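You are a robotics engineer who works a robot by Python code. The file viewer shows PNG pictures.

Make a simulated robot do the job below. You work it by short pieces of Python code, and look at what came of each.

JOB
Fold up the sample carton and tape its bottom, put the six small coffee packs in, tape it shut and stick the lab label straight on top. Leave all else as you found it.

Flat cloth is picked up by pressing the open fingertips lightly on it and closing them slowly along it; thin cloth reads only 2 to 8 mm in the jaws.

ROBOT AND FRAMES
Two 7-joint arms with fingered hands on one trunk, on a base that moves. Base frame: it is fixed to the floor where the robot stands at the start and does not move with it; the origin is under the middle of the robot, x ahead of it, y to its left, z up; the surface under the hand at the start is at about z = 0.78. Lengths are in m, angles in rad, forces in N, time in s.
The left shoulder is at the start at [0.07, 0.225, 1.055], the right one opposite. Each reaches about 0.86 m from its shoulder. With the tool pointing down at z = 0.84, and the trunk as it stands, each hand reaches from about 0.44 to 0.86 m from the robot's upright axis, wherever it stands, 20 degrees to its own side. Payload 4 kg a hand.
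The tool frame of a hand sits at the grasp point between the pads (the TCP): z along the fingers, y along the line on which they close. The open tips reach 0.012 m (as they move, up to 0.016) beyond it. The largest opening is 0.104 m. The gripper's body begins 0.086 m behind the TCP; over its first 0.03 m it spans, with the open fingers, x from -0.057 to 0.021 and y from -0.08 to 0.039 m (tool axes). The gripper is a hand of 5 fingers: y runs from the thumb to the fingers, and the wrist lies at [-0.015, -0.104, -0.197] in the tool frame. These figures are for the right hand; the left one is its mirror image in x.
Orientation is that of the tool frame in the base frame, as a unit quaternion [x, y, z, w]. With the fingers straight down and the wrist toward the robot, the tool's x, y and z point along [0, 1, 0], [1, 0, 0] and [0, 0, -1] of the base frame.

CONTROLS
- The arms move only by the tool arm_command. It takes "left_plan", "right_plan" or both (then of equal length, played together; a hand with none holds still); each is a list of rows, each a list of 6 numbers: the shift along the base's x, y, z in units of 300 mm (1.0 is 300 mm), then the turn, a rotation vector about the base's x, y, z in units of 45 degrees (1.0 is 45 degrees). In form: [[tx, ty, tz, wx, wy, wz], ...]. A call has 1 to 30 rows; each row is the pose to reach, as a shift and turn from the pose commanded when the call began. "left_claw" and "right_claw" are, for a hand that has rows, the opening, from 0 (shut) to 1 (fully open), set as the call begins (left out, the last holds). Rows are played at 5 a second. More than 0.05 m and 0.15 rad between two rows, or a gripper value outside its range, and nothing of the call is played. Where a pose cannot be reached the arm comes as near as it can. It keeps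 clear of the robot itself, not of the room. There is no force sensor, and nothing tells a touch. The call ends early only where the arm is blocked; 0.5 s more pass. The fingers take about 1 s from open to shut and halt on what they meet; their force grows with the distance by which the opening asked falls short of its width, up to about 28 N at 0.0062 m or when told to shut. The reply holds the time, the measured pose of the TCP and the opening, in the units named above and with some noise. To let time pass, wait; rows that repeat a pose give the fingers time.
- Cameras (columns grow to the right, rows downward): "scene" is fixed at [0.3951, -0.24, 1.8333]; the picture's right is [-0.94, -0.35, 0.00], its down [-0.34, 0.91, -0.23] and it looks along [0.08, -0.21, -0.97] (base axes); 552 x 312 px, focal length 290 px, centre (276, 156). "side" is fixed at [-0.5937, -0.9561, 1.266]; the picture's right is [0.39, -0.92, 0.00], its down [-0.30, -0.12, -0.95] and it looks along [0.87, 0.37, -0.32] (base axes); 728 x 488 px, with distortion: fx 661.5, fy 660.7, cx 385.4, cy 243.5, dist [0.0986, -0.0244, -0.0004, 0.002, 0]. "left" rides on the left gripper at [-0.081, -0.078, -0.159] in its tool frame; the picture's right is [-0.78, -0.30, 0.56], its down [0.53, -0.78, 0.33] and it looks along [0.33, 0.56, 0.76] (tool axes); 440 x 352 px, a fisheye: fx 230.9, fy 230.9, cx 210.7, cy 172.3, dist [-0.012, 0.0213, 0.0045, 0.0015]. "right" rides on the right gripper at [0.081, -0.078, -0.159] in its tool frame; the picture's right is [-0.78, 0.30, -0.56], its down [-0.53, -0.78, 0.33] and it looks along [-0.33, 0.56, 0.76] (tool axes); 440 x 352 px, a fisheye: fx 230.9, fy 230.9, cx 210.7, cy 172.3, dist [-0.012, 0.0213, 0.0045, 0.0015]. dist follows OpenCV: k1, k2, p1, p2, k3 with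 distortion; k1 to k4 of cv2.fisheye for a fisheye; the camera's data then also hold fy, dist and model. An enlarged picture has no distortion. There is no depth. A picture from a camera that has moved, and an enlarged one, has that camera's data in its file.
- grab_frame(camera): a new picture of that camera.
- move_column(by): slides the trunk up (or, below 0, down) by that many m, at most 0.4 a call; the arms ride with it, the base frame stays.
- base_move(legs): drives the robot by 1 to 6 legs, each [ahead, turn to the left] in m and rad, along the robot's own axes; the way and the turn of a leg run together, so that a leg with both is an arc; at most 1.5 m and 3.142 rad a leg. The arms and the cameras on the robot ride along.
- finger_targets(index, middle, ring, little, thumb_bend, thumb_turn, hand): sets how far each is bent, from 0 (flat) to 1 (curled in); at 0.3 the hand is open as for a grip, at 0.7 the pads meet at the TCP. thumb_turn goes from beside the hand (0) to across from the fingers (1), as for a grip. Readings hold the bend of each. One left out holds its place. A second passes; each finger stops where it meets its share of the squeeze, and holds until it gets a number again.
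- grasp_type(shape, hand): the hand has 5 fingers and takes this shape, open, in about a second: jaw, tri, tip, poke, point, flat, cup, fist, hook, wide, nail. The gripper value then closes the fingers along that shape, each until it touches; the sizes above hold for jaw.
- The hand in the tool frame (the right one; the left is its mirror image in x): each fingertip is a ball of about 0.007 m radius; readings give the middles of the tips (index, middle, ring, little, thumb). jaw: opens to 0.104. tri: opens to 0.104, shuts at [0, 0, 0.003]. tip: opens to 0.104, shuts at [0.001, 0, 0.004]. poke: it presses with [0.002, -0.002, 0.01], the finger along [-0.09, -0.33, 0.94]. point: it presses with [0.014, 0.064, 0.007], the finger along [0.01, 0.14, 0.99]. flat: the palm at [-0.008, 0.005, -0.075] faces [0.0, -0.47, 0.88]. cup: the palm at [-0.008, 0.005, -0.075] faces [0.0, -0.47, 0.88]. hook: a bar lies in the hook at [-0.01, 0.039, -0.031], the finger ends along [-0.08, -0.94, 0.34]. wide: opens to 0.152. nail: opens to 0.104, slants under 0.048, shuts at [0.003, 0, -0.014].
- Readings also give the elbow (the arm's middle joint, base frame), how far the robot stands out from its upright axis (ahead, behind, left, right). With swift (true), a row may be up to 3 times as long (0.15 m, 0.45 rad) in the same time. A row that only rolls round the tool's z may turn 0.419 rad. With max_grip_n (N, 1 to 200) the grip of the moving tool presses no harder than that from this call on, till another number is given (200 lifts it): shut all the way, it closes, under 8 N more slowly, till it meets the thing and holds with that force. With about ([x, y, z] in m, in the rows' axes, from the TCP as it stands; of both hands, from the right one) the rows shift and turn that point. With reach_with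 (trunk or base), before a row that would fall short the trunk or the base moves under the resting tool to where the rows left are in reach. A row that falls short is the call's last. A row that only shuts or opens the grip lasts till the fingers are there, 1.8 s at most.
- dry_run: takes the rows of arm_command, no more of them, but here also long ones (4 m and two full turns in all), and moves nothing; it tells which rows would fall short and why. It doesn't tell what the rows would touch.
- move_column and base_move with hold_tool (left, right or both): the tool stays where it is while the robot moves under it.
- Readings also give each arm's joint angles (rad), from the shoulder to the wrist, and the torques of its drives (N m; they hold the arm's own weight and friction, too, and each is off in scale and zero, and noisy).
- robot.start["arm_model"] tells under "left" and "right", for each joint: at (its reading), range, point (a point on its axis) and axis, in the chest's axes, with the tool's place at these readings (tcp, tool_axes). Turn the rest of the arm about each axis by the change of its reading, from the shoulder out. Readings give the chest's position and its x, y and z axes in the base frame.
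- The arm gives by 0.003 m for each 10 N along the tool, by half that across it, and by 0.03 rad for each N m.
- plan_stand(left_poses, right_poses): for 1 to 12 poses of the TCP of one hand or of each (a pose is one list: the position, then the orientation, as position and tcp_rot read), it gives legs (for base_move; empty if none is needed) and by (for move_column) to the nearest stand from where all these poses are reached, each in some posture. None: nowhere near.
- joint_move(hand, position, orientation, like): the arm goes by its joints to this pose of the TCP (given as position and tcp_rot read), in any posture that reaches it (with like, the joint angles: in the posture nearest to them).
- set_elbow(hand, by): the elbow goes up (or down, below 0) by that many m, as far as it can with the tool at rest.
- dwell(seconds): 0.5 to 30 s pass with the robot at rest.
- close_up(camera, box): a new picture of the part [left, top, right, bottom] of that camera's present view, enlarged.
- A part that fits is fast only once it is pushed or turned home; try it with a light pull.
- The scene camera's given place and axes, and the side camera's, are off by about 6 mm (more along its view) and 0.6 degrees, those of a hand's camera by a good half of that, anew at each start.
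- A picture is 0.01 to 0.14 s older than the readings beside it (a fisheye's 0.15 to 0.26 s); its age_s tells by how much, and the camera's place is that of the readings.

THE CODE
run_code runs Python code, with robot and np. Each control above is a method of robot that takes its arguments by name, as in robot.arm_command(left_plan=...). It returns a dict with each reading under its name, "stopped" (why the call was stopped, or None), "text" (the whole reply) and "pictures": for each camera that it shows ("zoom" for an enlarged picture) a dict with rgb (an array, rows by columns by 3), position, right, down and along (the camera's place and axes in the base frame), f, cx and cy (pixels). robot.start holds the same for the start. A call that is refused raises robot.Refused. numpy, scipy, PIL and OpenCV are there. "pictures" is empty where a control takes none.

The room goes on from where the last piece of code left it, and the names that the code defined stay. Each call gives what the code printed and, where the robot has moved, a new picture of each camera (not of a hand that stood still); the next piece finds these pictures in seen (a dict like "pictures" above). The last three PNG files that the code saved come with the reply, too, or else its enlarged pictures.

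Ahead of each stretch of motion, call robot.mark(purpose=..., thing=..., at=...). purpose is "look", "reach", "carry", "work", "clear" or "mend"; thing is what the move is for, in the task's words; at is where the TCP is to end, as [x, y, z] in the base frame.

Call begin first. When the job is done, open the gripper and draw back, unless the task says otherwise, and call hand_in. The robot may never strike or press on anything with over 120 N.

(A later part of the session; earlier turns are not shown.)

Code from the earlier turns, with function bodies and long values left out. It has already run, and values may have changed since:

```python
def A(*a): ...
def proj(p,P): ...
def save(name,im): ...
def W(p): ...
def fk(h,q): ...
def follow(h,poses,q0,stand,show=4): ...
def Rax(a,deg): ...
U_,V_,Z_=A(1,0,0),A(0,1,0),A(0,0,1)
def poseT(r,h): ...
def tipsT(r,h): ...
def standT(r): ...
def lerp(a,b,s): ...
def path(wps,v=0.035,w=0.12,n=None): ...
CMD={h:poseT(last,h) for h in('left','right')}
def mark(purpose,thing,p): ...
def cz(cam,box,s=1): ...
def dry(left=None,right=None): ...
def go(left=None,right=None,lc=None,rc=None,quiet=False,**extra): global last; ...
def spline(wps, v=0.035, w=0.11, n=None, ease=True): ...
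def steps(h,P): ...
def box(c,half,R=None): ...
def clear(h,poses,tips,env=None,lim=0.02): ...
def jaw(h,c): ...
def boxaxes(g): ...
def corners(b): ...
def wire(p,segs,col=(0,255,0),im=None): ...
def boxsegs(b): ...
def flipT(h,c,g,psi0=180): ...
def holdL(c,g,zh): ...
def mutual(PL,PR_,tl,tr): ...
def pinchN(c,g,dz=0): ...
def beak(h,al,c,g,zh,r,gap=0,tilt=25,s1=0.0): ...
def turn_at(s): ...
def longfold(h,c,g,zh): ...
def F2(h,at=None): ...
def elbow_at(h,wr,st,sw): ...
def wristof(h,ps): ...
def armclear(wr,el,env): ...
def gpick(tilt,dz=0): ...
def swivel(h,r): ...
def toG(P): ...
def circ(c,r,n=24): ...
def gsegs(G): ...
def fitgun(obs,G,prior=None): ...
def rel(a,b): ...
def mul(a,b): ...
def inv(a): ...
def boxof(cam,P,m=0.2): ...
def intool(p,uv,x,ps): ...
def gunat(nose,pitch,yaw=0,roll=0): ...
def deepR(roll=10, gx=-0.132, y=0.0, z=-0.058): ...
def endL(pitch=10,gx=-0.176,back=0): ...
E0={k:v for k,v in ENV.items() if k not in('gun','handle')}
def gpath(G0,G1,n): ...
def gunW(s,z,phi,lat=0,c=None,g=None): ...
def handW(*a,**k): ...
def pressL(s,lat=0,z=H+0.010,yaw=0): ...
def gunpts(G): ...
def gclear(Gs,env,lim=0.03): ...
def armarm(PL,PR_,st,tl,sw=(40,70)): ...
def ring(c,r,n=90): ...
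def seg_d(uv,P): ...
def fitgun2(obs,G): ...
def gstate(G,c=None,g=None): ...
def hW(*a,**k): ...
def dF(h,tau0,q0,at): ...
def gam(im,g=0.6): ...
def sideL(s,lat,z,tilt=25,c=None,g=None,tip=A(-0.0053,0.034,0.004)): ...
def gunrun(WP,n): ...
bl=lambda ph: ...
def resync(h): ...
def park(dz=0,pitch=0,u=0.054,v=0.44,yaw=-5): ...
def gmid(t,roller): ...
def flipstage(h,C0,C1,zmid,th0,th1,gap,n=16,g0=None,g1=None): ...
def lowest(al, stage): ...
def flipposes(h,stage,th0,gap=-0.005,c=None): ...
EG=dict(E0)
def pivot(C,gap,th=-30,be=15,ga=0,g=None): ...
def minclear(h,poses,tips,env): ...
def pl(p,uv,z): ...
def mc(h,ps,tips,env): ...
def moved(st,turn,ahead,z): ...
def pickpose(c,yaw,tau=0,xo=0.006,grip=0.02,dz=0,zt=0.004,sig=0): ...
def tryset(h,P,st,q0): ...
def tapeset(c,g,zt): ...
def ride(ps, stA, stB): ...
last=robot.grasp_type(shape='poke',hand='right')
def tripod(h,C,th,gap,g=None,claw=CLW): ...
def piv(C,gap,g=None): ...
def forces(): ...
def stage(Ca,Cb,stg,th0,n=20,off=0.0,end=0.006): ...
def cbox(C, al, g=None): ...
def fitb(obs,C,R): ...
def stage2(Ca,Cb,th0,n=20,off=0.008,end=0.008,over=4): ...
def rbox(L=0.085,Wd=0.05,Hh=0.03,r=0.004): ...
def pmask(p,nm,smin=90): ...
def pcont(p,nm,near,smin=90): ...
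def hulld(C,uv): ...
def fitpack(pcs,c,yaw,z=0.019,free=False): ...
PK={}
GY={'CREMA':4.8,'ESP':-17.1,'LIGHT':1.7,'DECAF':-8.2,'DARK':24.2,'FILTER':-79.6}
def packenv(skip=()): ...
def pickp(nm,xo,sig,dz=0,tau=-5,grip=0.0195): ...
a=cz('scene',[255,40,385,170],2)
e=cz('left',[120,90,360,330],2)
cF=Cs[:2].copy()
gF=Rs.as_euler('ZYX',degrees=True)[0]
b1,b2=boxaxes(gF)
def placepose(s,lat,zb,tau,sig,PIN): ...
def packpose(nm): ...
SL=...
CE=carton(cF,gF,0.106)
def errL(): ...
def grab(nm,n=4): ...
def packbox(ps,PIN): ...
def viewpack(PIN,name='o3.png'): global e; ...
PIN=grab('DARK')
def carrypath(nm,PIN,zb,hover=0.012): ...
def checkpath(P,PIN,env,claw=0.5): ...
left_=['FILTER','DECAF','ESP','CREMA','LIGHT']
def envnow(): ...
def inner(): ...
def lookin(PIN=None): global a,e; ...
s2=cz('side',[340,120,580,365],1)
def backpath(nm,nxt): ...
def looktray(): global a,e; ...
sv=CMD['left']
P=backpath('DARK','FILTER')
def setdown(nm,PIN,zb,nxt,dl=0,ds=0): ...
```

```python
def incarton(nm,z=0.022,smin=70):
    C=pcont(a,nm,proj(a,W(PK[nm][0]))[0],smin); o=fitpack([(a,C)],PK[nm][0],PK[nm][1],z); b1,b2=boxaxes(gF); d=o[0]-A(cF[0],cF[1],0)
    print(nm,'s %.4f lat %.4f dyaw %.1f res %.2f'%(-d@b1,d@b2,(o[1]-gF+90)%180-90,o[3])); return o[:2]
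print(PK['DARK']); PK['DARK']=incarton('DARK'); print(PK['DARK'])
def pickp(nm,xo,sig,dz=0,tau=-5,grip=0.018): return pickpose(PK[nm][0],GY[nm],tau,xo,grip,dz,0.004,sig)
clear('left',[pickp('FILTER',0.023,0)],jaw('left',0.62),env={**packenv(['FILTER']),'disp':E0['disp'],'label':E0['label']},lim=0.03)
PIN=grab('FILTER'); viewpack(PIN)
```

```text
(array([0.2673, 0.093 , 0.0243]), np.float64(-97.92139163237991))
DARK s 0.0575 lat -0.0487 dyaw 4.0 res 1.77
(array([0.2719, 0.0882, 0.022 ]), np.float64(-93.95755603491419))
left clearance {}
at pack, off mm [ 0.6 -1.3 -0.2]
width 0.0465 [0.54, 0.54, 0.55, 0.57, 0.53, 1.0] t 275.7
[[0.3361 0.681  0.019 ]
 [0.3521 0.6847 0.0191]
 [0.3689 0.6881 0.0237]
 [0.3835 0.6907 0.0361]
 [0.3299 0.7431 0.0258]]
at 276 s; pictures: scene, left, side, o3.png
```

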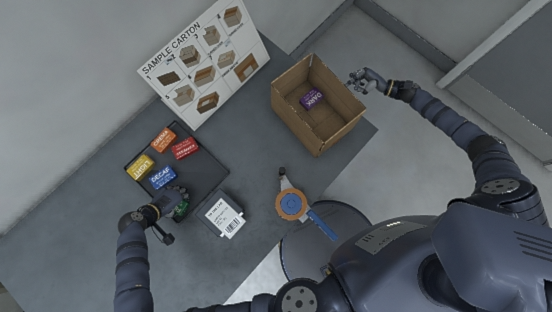

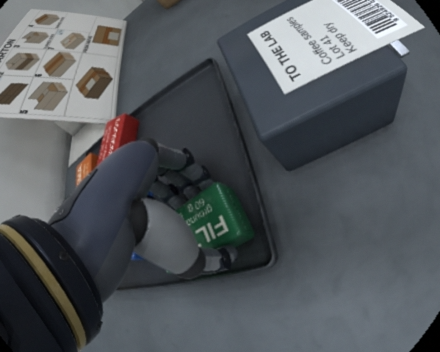

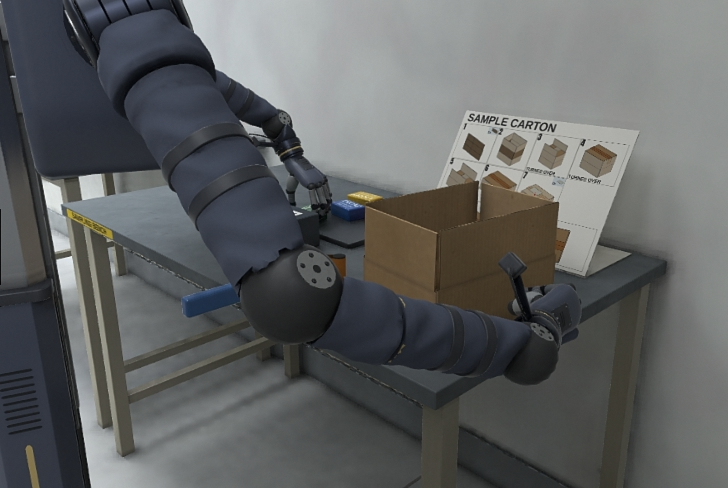

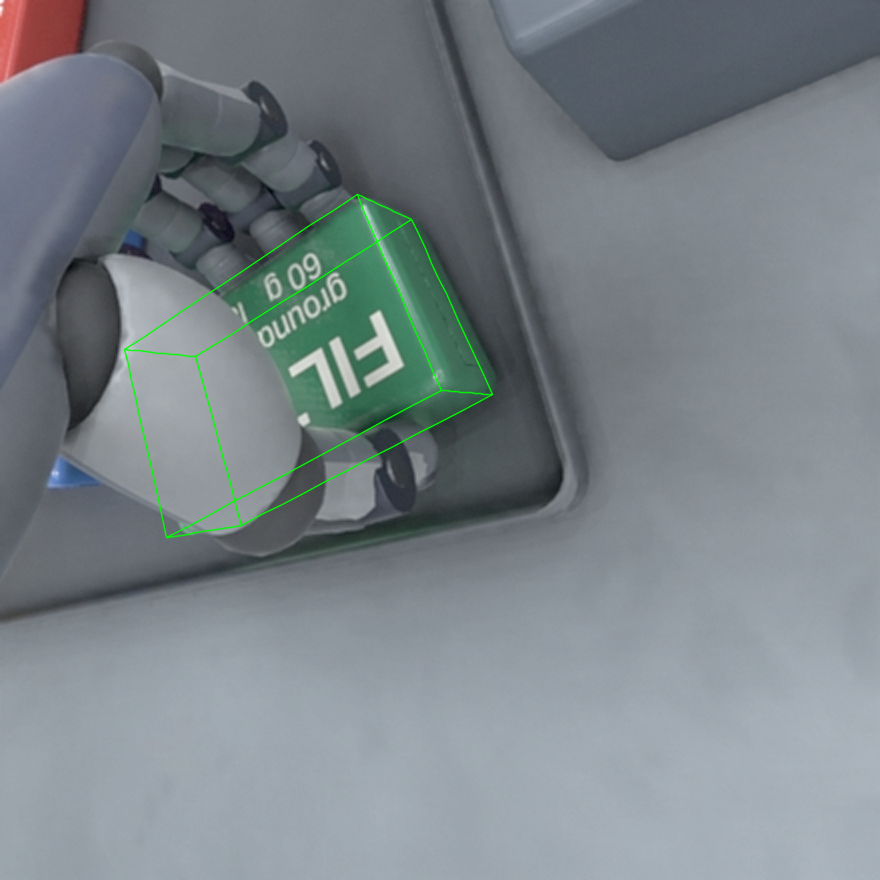

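```python
for uv in((453,290),(489,331),(535,225),(571,265)):
    P=pl(a,uv,0.036)-A(cF[0],cF[1],0); print('DARK top corner s %.4f lat %.4f'%(-P@b1,P@b2))
def refine(nm):
    t=tipsT(last,'left'); c,yw=PK[nm]; d=t[2]-t[0]; y2=np.degrees(np.arctan2(d[1],d[0])); y2=yw+(y2-yw+90)%180-90; print('yaw',round(yw,1),'->',round(y2,1))
    y2=yw+0.7*(y2-yw); ax=Rax(Z_,y2).apply(U_); n=np.cross(Z_,ax); mid=(t[:3].mean(0)+t[4])/2; c=c+n*((mid-c)@n)
    return rel(poseT(last,'left'),(c,Rax(Z_,y2)))
PIN=refine('FILTER'); left_.remove('FILTER')
PK['DARK']=(A(0.2673,0.093,0.022),gF)
P=carrypath('FILTER',PIN,0.008,hover=0.036); print(len(P),steps('left',P)); checkpath(P,PIN,{k:v for k,v in envnow().items()}|packenv(['FILTER'])); dry(P)
print(mc('left',placepose(0.052,0.044,0.009,-10,0,PIN),jaw('left',0.6),CE))
```

```text
DARK top corner s 0.0742 lat 0.0015
DARK top corner s 0.0300 lat 0.0019
DARK top corner s 0.0758 lat -0.0853
DARK top corner s 0.0317 lat -0.0848
yaw 10.4 -> 12.2
24 (np.float64(0.0476), 0.107)
left clearance {('flapR', 'f1'): (0.0091, 69), ('wallR', 'f1'): (0.0073, 71), ('flapF', 'palm'): (0.0056, 71), ('wallR', 'f2'): (0.0114, 71), ('flapF', 'f3'): (0.0103, 71)}
pack clearance {'wallF': (0.002, 71), 'flapF': (0.0101, 67), 'DARK': (0.0094, 71)} of 72
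every row is in reach
left fingertips at the last pose, as now bent (base frame): [[0.493, -0.698, 0.839], [0.502, -0.683, 0.839], [0.511, -0.669, 0.843], [0.519, -0.656, 0.855], [0.443, -0.661, 0.851]]
(0.0045, 'wallR', 'f1')
at 276 s; pictures: scene, side
```

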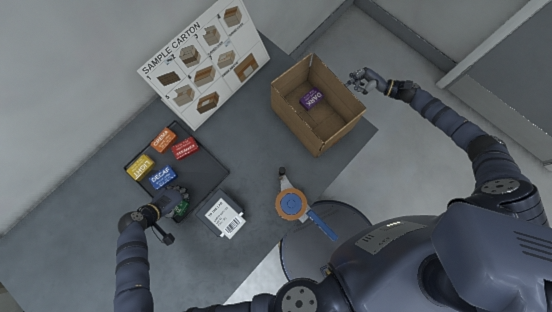

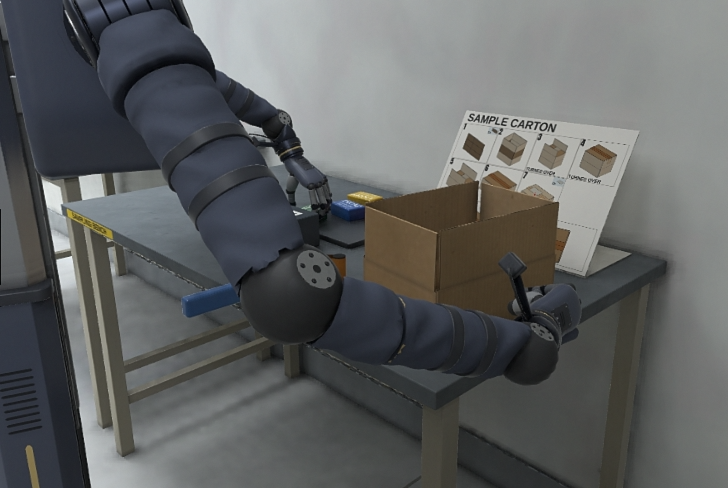

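```python
SL['FILTER']=(0.050,0.045,0.023,-10,0)
P=carrypath('FILTER',PIN,0.008,hover=0.036)
mark('carry','coffee pack FILTER',placepose(*SL['FILTER'][:2],0.008,*SL['FILTER'][3:],PIN)[0])
go(P); lookin(PIN); print(last['left_grip_width'])
save('o2.png',gam(e['rgb'],0.7))
```

```text
t 281.0 stopped None stand [-0.252  0.43  -0.382  0.467]
left p [0.28   0.1583 0.0668] dp [ 1.8 -0.8 -0.5] dR [-0.3 -0.1 -0.4] w 0.0459 jaw [0.54, 0.54, 0.55, 0.58, 0.54, 1.0] 
   q [1.19, 0.017, -1.59, 1.105, 0.763, -1.292, 1.452] tau [18.37, 0.03, 6.59, 1.99, -0.65, 0.13, -0.02] elbow [0.18 0.49 0.35]
right p [ 0.1931 -0.0062  0.0862] dp [ 0.  -0.9 -0.9] dR [-0.  -0.1  0.1] w 0.0002 poke [0.71, 0.93, 0.95, 0.96, 1.0, 1.0] 
   q [0.333, 0.745, -0.62, 1.147, -0.38, 0.709, 2.36] tau [8.15, 12.51, 7.11, 4.28, 0.62, 0.4, -0.02] elbow [-0.26 -0.04  0.24]
0.0459
at 281 s; pictures: scene, left, side, o1.png, o3.png, o2.png
```

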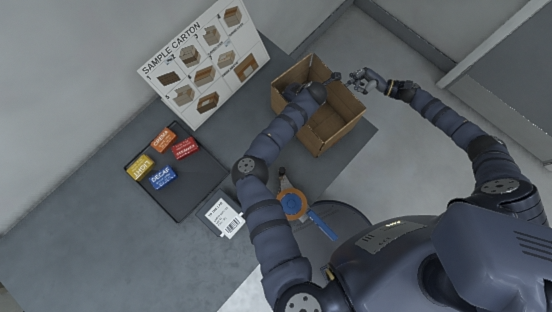

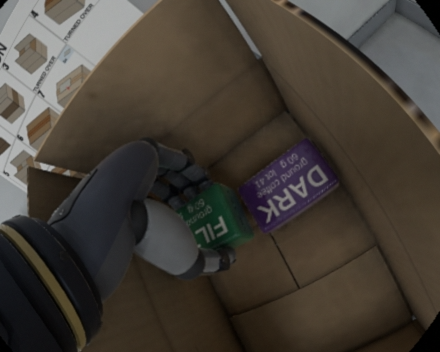

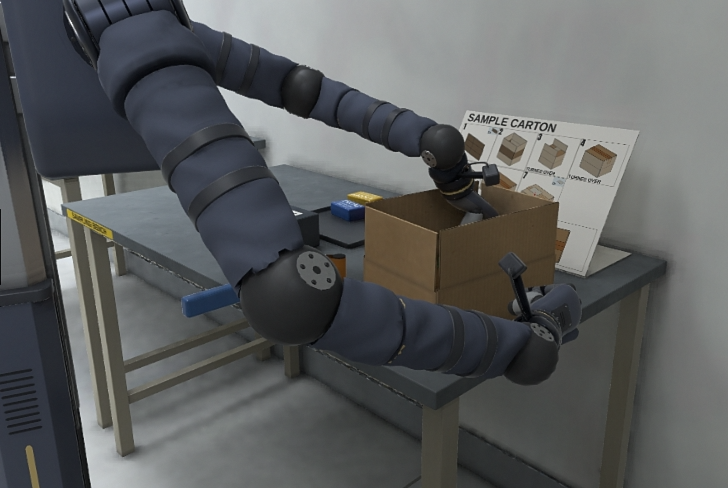

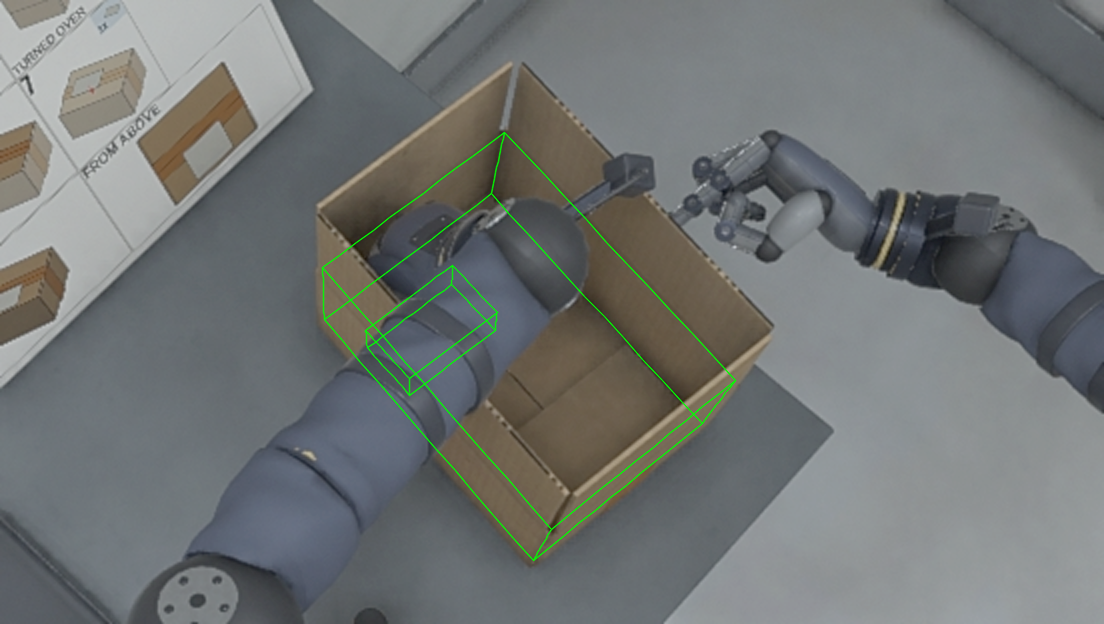

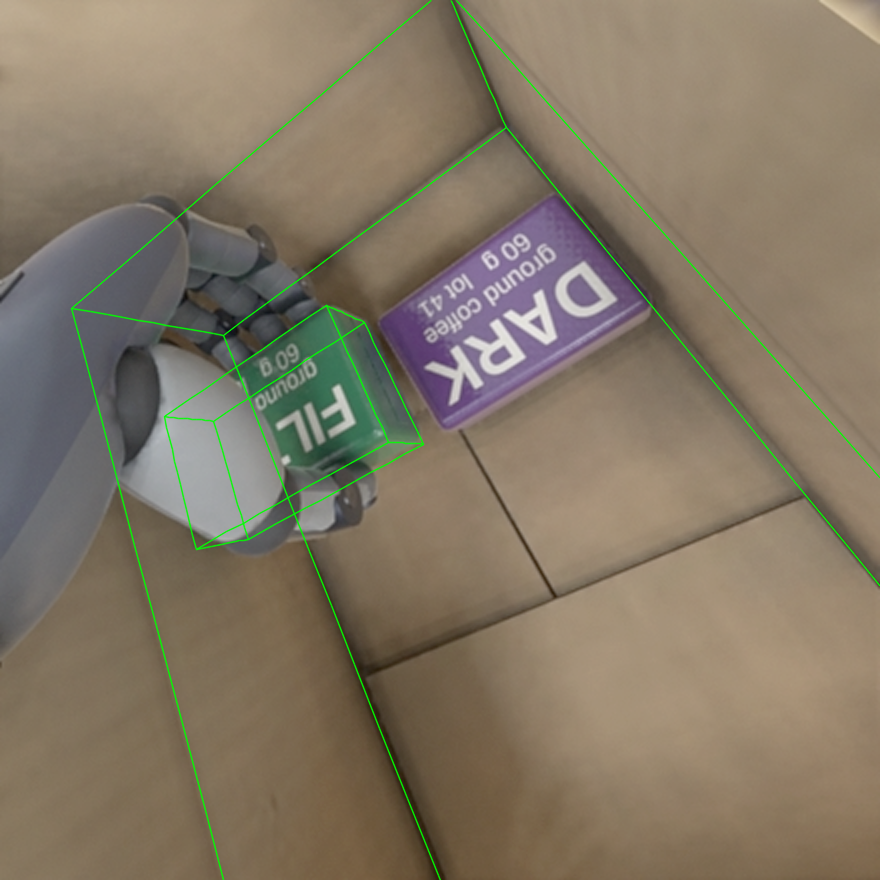

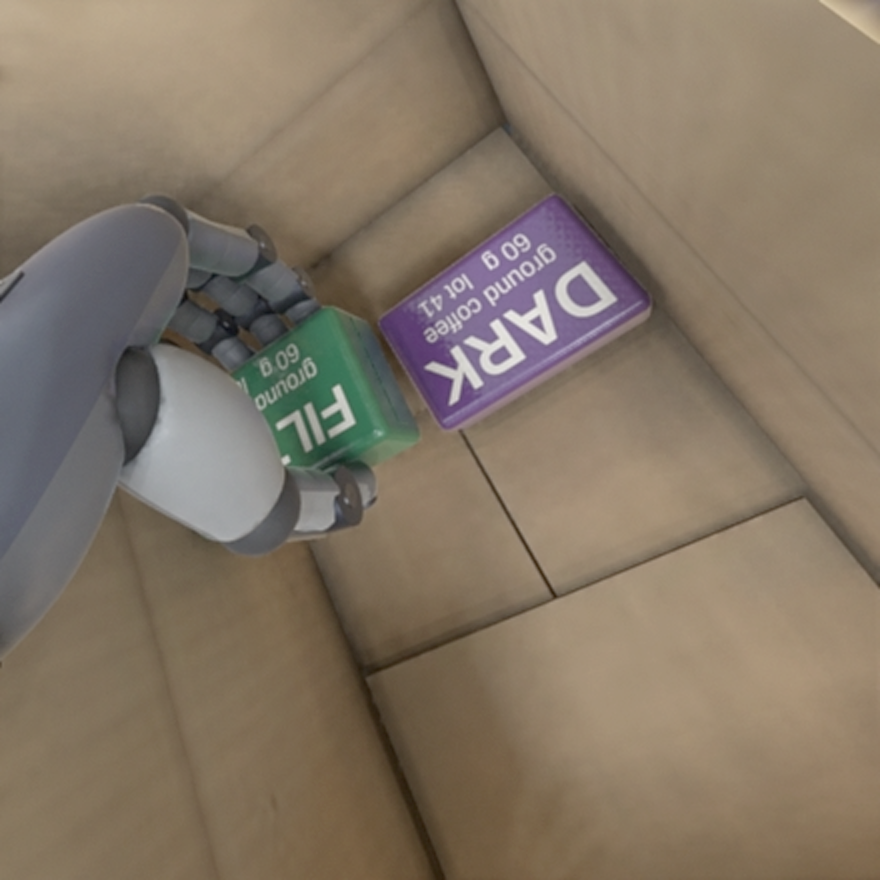

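```python
def sl(P): d=P-A(cF[0],cF[1],0); return round(float(-d@b1),4),round(float(d@b2),4)
print('DARK end',sl(pl(e,(381,322),0.035)),sl(pl(e,(443,426),0.035)),'other end',sl(pl(e,(652,300),0.035)),'seam',sl(pl(e,(554,596),0.005)))
Kc=corners(packbox(poseT(last,'left'),PIN)); print([sl(k)+(round(k[2],3),) for k in Kc])
```

```text
DARK end (0.0753, -0.0021) (0.028, -0.0037) other end (0.0306, -0.0864) seam (-0.0397, -0.001)
[(0.0763, 0.0017, np.float64(0.043)), (0.0789, 0.0018, np.float64(0.073)), (0.0245, 0.0021, np.float64(0.048)), (0.0271, 0.0022, np.float64(0.078)), (0.077, 0.0867, np.float64(0.043)), (0.0796, 0.0868, np.float64(0.073)), (0.0252, 0.0871, np.float64(0.048)), (0.0278, 0.0872, np.float64(0.077))]
at 281 s; pictures: none, as the robot has not moved
```

```python
s,lat,xo,tau,sig=SL['FILTER']; pp=placepose(s,lat,0.02,tau,sig,PIN)
def setdown(nm,PIN,zb,nxt,dl=0,ds=0,n=3):
    s,lat,xo,tau,sig=SL[nm]; pp=placepose(s+ds,lat+dl,zb,tau,sig,PIN)
    go(spline([CMD['left'],pp],n=n),quiet=True); print('set down, off mm',(errL()*1000).round(1),'w',last['left_grip_width'])
    PK[nm]=(lambda g:(g[0],g[1].as_euler('ZYX',degrees=True)[0]))(mul(poseT(last,'left'),PIN))
    mark('clear','coffee pack '+nm,pp[0]); go([pp],lc=0.6,quiet=True); print('opened',last['left_grip_width'],last['time'])
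    if nxt is None: return
    P=backpath(nm,nxt); print(len(P),steps('left',P)); checkpath(P,None,envnow(),0.6)
    mark('reach','coffee pack '+nxt,pickp(nxt,SL[nxt][2],SL[nxt][4])[0]); go(P)
setdown('FILTER',PIN,0.007,'DECAF',ds=-0.001,n=4); looktray()
```

```text
set down, off mm [-1.4 -0.2  4.2] w 0.0455
opened 0.0608 283.4
24 (np.float64(0.0488), 0.008)
left clearance {('wallR', 'f1'): (0.0074, 2), ('flapN', 'cam'): (0.0113, 0), ('wallF', 'f3'): (0.0114, 0), ('flapF', 'f3'): (0.01, 0), ('flapF', 'palm'): (0.0054, 0), ('flapF', 'wrist'): (0.0084, 0), ('wallR', 'f2'): (0.012, 2), ('flapR', 'f1'): (0.0087, 6)}
t 288.8 stopped None stand [-0.253  0.431 -0.382  0.463]
left p [0.4546 0.6799 0.082 ] dp [-0.2  1.2  0.5] dR [ 0.2  0.1 -0.2] w 0.0608 jaw [0.46, 0.46, 0.46, 0.46, 0.48, 0.99] 
   q [1.087, 1.229, -1.48, 1.372, 1.258, -0.642, 0.552] tau [11.94, 8.28, 7.55, 0.64, -0.3, 0.69, -0.01] elbow [0.12 0.85 0.4 ]
right p [ 0.193  -0.006   0.0862] dp [-0.  -0.7 -0.9] dR [-0.  -0.1  0.1] w 0.0002 poke [0.71, 0.93, 0.95, 0.96, 1.0, 1.0] 
   q [0.332, 0.754, -0.62, 1.164, -0.38, 0.698, 2.368] tau [8.14, 11.73, 7.25, 4.3, 0.62, 0.41, -0.02] elbow [-0.26 -0.04  0.23]
at 289 s; pictures: scene, left, side, o1.png, o3.png
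```

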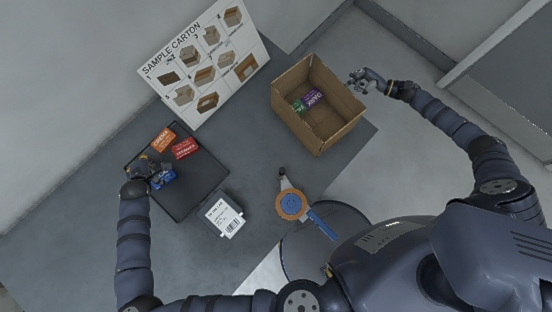

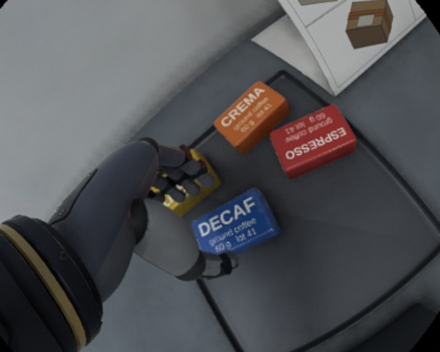

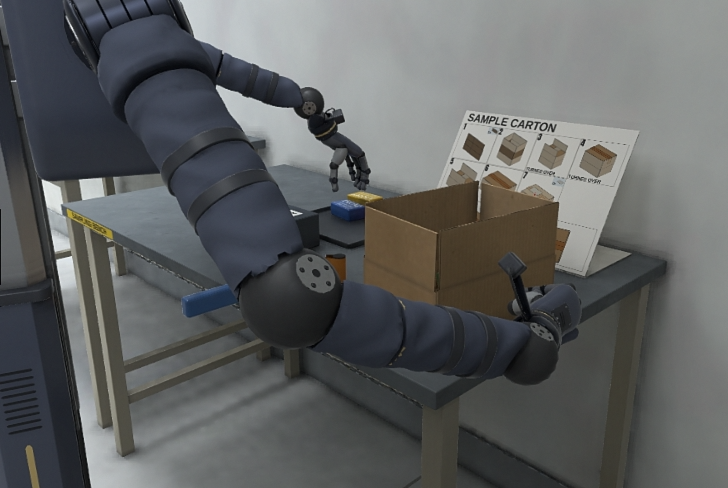

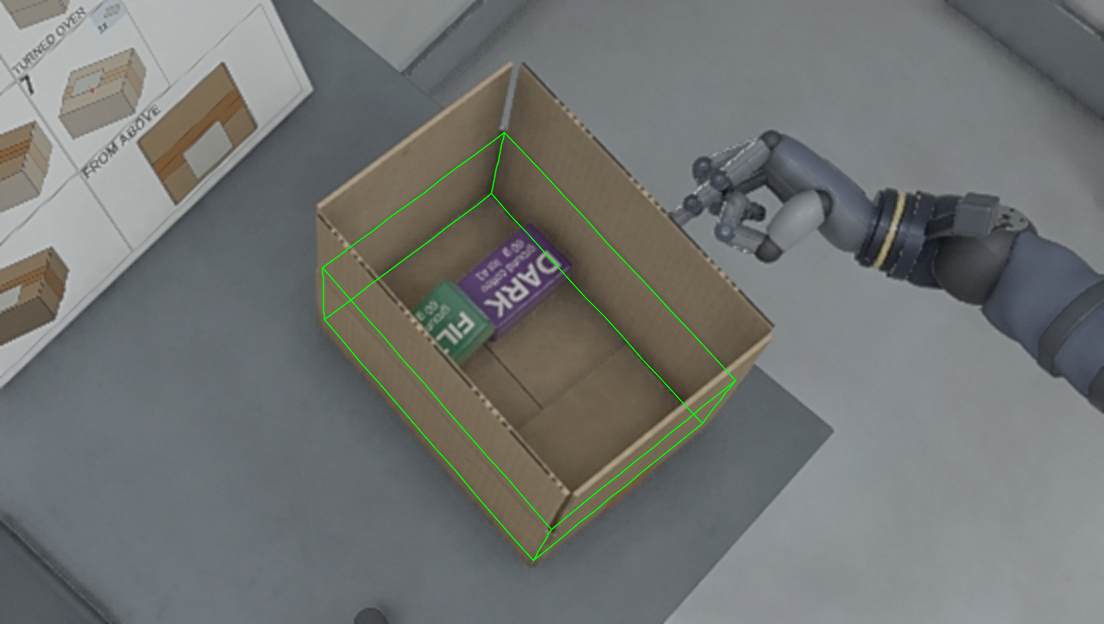

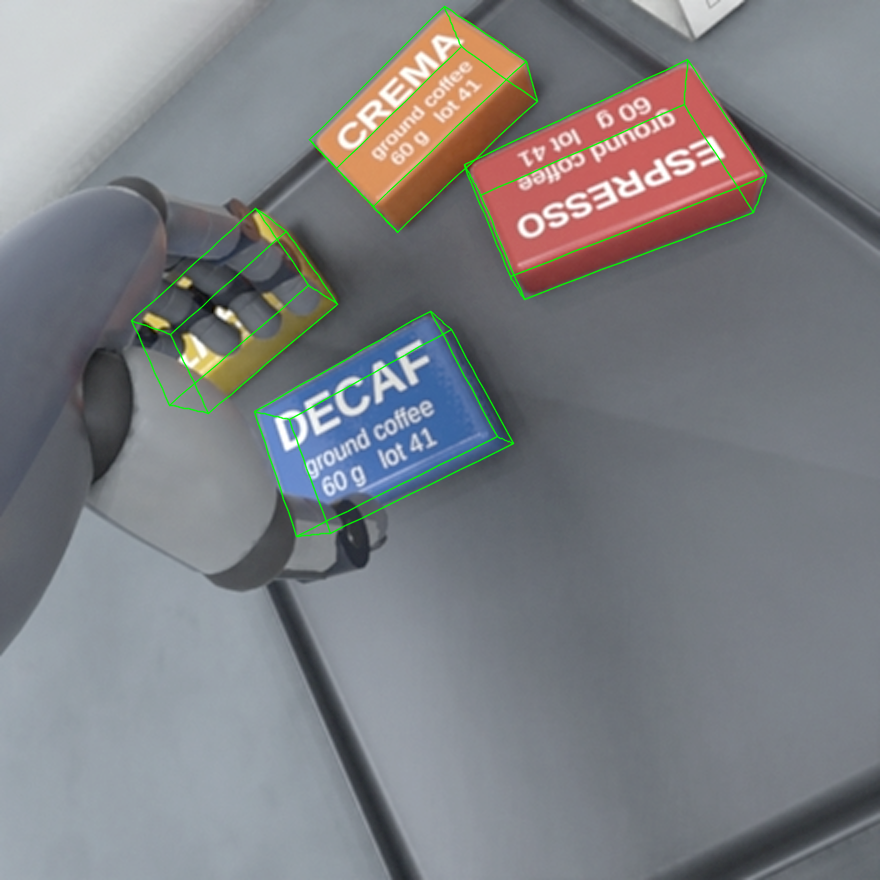

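```python
for k in('DARK','FILTER'): PK[k]=(A(PK[k][0][0],PK[k][0][1],0.021),PK[k][1])
grab('DECAF'); PIN=refine('DECAF'); viewpack(PIN); left_.remove('DECAF')
def envall(skip): return {**{k:v for k,v in EG.items() if k not in('table','tray')},**CE,**packenv([skip])}
SL['DECAF']=(-0.029,-0.044,0.006,-15,5)
P=carrypath('DECAF',PIN,0.007,hover=0.008); print(len(P),steps('left',P)); checkpath(P,PIN,envall('DECAF')); dry(P)
q,w_,out=follow('left',P,last['left_joint angles'],standT(last),show=0); print(min(armclear(o[2][5],o[2][3],CE) for o in out))
```

```text
at pack, off mm [-0.9 -2.1  1.1]
width 0.0484 [0.52, 0.52, 0.53, 0.56, 0.51, 1.0] t 291.4
[[0.4833 0.6662 0.0209]
 [0.4858 0.6827 0.0206]
 [0.4878 0.7002 0.023 ]
 [0.4886 0.7147 0.0342]
 [0.4218 0.6807 0.0276]]
yaw 81.8 -> 82.6
25 (np.float64(0.0489), 0.014)
left clearance {('DARK', 'f1'): (0.0055, 74), ('DARK', 'f2'): (0.0066, 74), ('DARK', 'f0'): (0.0086, 74), ('DARK', 'f3'): (0.0113, 74), ('FILTER', 'f3'): (0.0109, 74)}
pack clearance {'wallN': (0.002, 74), 'flapN': (0.0101, 67)} of 75
every row is in reach
left fingertips at the last pose, as now bent (base frame): [[0.387, -0.72, 0.811], [0.395, -0.706, 0.81], [0.404, -0.691, 0.812], [0.413, -0.679, 0.823], [0.338, -0.684, 0.828]]
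(0.04, 'flapL')
at 291 s; pictures: scene, left, side, o3.png
```

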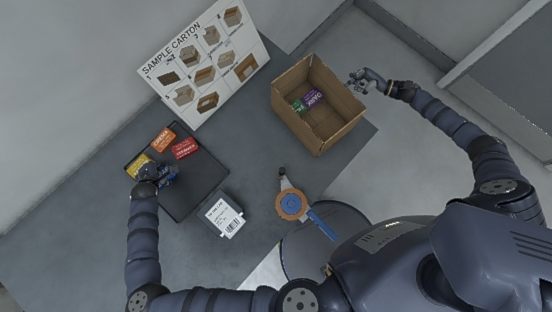

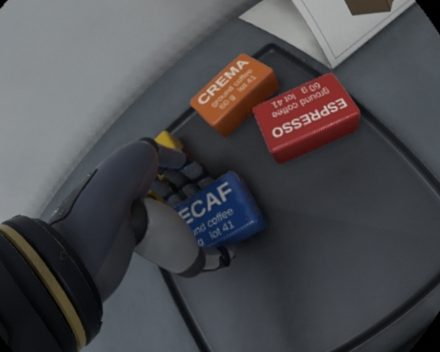

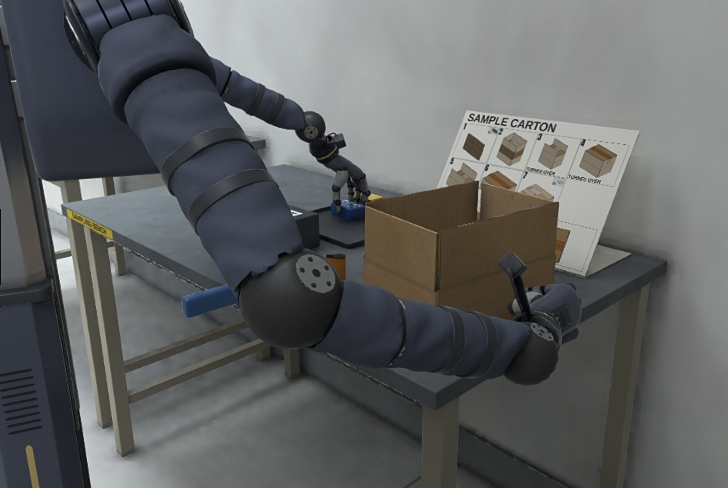

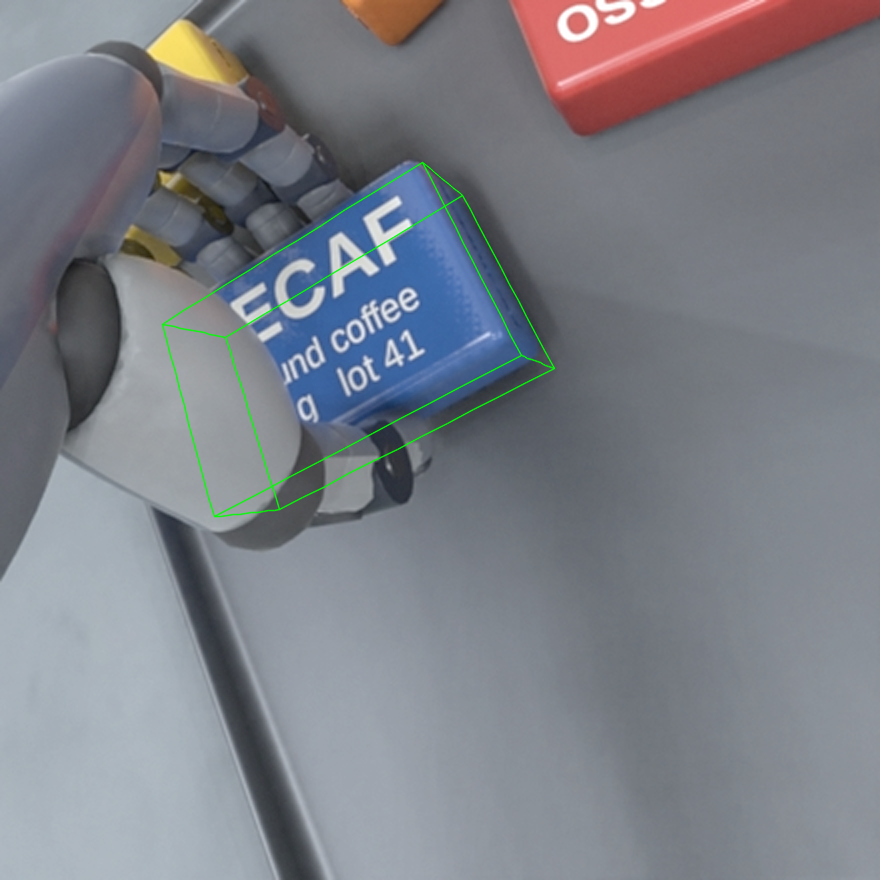

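```python
def letgo(nm,PIN,nxt,claw=0.58):
    print('set down, off mm',(errL()*1000).round(1),'w',last['left_grip_width'])
    PK[nm]=(lambda g:(g[0],g[1].as_euler('ZYX',degrees=True)[0]))(mul(poseT(last,'left'),PIN)); print(sl(PK[nm][0]),PK[nm][0][2].round(4))
    mark('clear','coffee pack '+nm,CMD['left'][0]); go([CMD['left']],lc=claw,quiet=True); print('opened',last['left_grip_width'],last['time'])
    if nxt is None: return
    P=backpath(nm,nxt); print(len(P),steps('left',P)); checkpath(P,None,envnow(),claw)
    mark('reach','coffee pack '+nxt,pickp(nxt,SL[nxt][2],SL[nxt][4])[0]); go(P)
SL['DECAF']=(-0.031,-0.044,0.006,-15,5)
P=carrypath('DECAF',PIN,0.007,hover=0.0)
mark('carry','coffee pack DECAF',P[-1][0])
if go(P,quiet=True) and last['left_grip_width']>0.04:
    letgo('DECAF',PIN,'ESP'); looktray()
```

```text
set down, off mm [0.4 0.5 2. ] w 0.0459
(-0.0306, -0.0435) 0.0276
opened 0.0636 298.2
23 (np.float64(0.0478), 0.017)
left clearance {}
t 303.1 stopped None stand [-0.251  0.43  -0.382  0.466]
left p [0.471  0.5358 0.079 ] dp [-1.3 -1.3 -2. ] dR [-0.2 -0.  -0.2] w 0.0628 jaw [0.46, 0.46, 0.47, 0.47, 0.46, 0.99] 
   q [1.145, 0.927, -1.473, 1.321, 1.03, -0.798, 0.677] tau [14.96, 6.43, 7.51, 1.65, -0.36, 0.71, -0.01] elbow [0.17 0.77 0.38]
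right p [ 0.1934 -0.0059  0.0863] dp [ 0.4 -0.6 -0.8] dR [-0.1 -0.   0.1] w 0.0002 poke [0.71, 0.93, 0.95, 0.96, 1.0, 1.0] 
   q [0.333, 0.747, -0.62, 1.152, -0.38, 0.705, 2.363] tau [7.92, 11.71, 7.23, 4.07, 0.64, 0.46, -0.05] elbow [-0.26 -0.04  0.23]
at 303 s; pictures: scene, left, side, o1.png, o3.png
```

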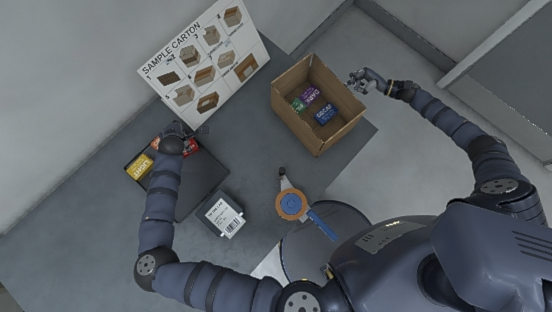

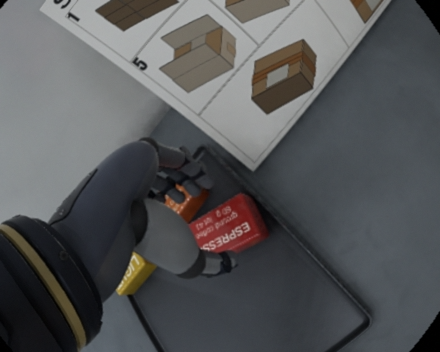

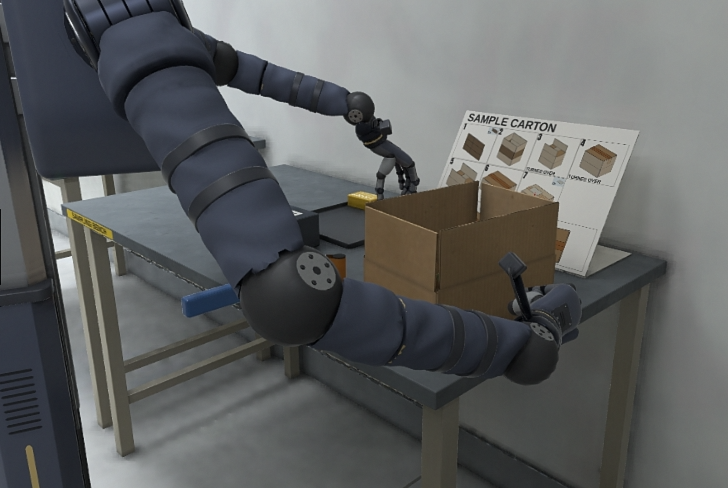

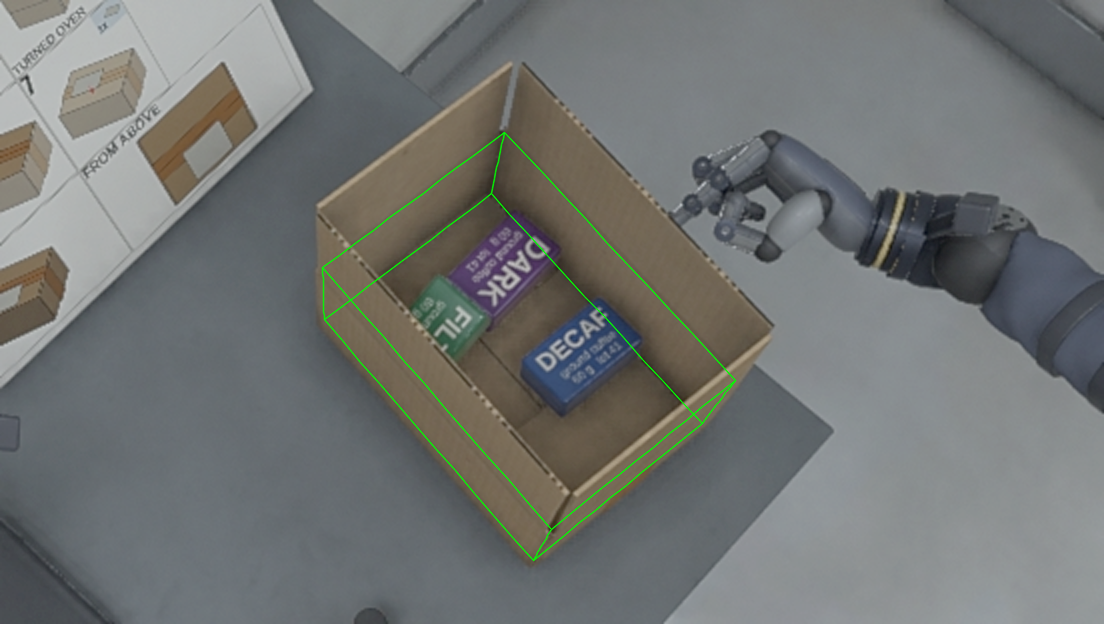

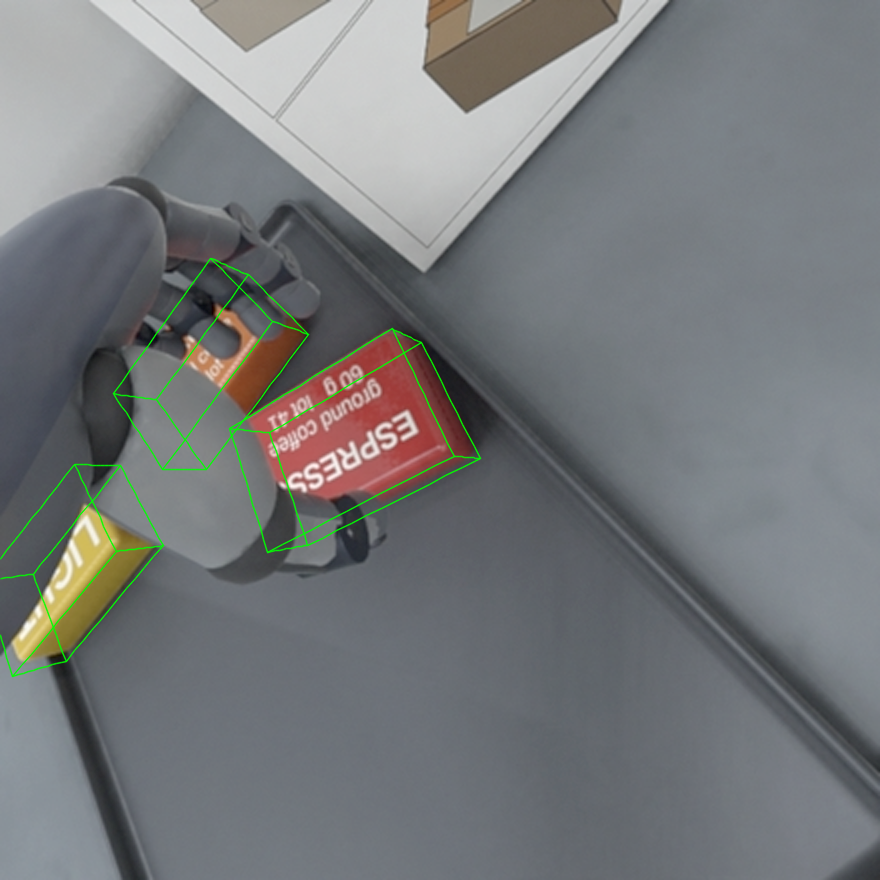

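```python
for nm,uvs in(('DECAF',((522,366),(559,405),(601,299),(639,338))),('FILTER',((443,274),(485,315),(452,355))),('DARK',((521,212),(559,250),(487,320)))):
    print(nm,[sl(pl(a,uv,0.036)) for uv in uvs])
def setslot(nm,s,lat,dy=0,z=0.021): PK[nm]=(A(cF[0],cF[1],z)-b1*s+b2*lat,gF+dy)
setslot('DARK',0.064,-0.044); setslot('FILTER',0.055,0.044,-4); setslot('DECAF',-0.03,-0.044)
grab('ESP'); PIN=refine('ESP'); viewpack(PIN); left_.remove('ESP')
SL['ESP']=(-0.030,0.0455,0.023,-16,0)
P=carrypath('ESP',PIN,0.007,hover=0.036); print(len(P),steps('left',P)); checkpath(P,PIN,envall('ESP')); dry(P)
print(mc('left',placepose(-0.03,0.0455,0.007,-16,0,PIN),jaw('left',0.58),envall('ESP')))
```

```text
DECAF [(-0.0083, 0.0009), (-0.0505, -0.0003), (-0.005, -0.084), (-0.0482, -0.0853)]
FILTER [(0.0896, -0.0011), (0.0422, -0.0043), (0.033, 0.0373)]
DARK [(0.0914, -0.084), (0.0474, -0.0859), (0.038, -0.0028)]
at pack, off mm [-0.5  1.4  0.1]
width 0.0479 [0.53, 0.53, 0.54, 0.57, 0.5, 1.0] t 305.6
[[0.4976 0.5246 0.0197]
 [0.5025 0.5403 0.0195]
 [0.507  0.5576 0.0234]
 [0.5103 0.5708 0.0351]
 [0.4384 0.5481 0.0259]]
yaw 72.9 -> 74.1
21 (np.float64(0.0482), 0.024)
left clearance {('CREMA', 'f2'): (0.0113, 0), ('flapF', 'palm'): (0.0035, 62), ('flapF', 'f3'): (0.0081, 62)}
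pack clearance {'flapF': (0.0086, 58), 'wallF': (0.0004, 62), 'DECAF': (0.0101, 62)} of 63
every row is in reach
left fingertips at the last pose, as now bent (base frame): [[0.424, -0.655, 0.837], [0.433, -0.64, 0.837], [0.442, -0.626, 0.841], [0.45, -0.614, 0.853], [0.374, -0.619, 0.856]]
(-0.004, 'FILTER', 'f1')
at 306 s; pictures: scene, left, side, o3.png
```

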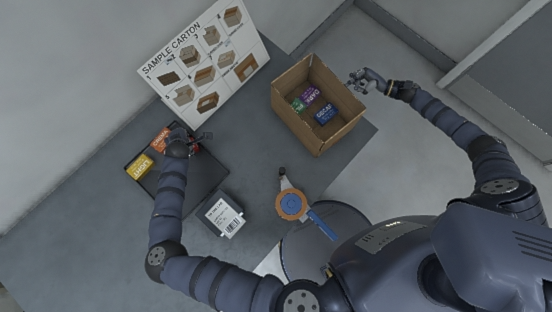

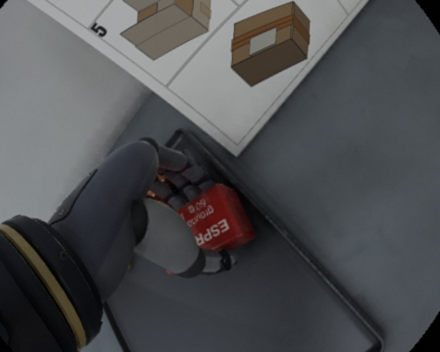

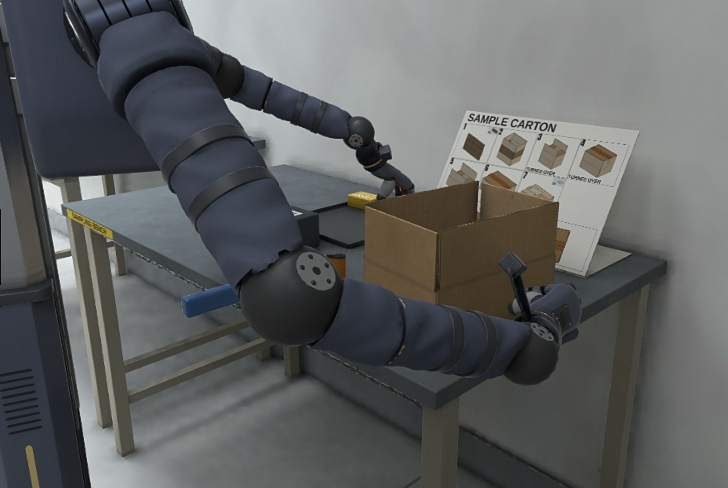

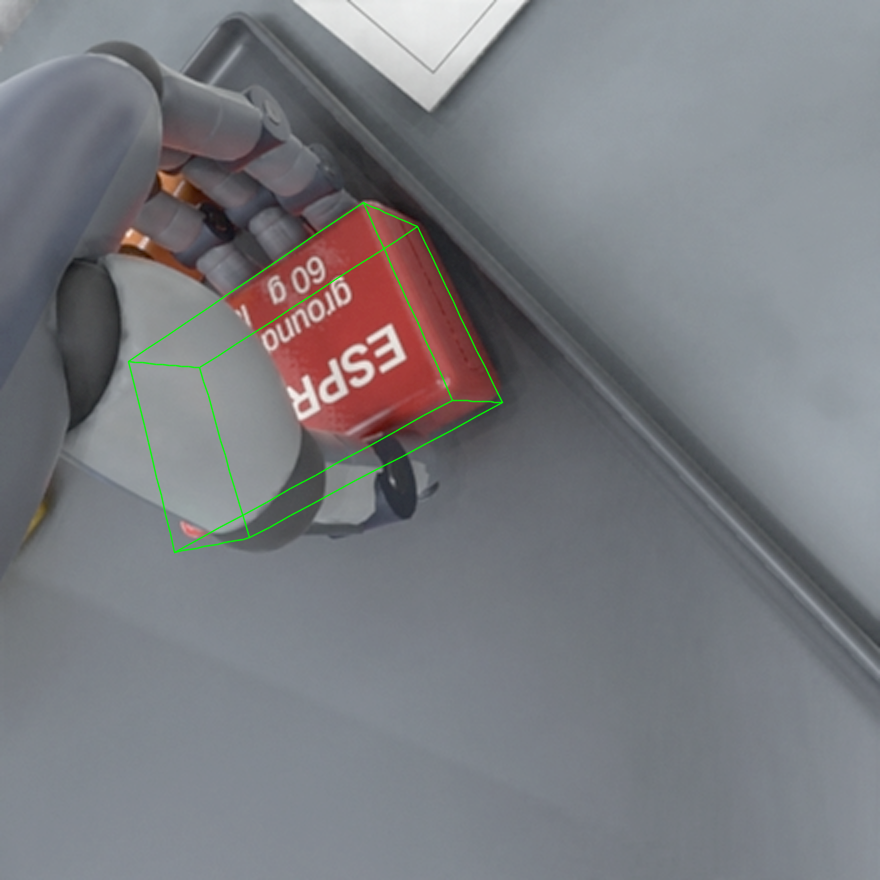

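```python
setslot('FILTER',0.058,0.043,8)
SL['ESP']=(-0.030,0.045,0.023,-16,0)
P=carrypath('ESP',PIN,0.007,hover=0.036)
mark('carry','coffee pack ESPRESSO',placepose(*SL['ESP'][:2],0.007,*SL['ESP'][3:],PIN)[0])
go(P,quiet=True); lookin(PIN); print(last['left_grip_width'],errL())
Kc=corners(packbox(poseT(last,'left'),PIN)); print([sl(k)+(round(k[2],3),) for k in Kc])
```

```text
0.0462 [ 0.      0.0009 -0.0022]
[(-0.0075, 0.0035, np.float64(0.04)), (-0.0017, 0.0033, np.float64(0.069)), (-0.0586, 0.0036, np.float64(0.05)), (-0.0528, 0.0033, np.float64(0.079)), (-0.0073, 0.0885, np.float64(0.041)), (-0.0015, 0.0883, np.float64(0.07)), (-0.0583, 0.0886, np.float64(0.051)), (-0.0526, 0.0883, np.float64(0.08))]
at 310 s; pictures: scene, left, side, o1.png, o3.png
```

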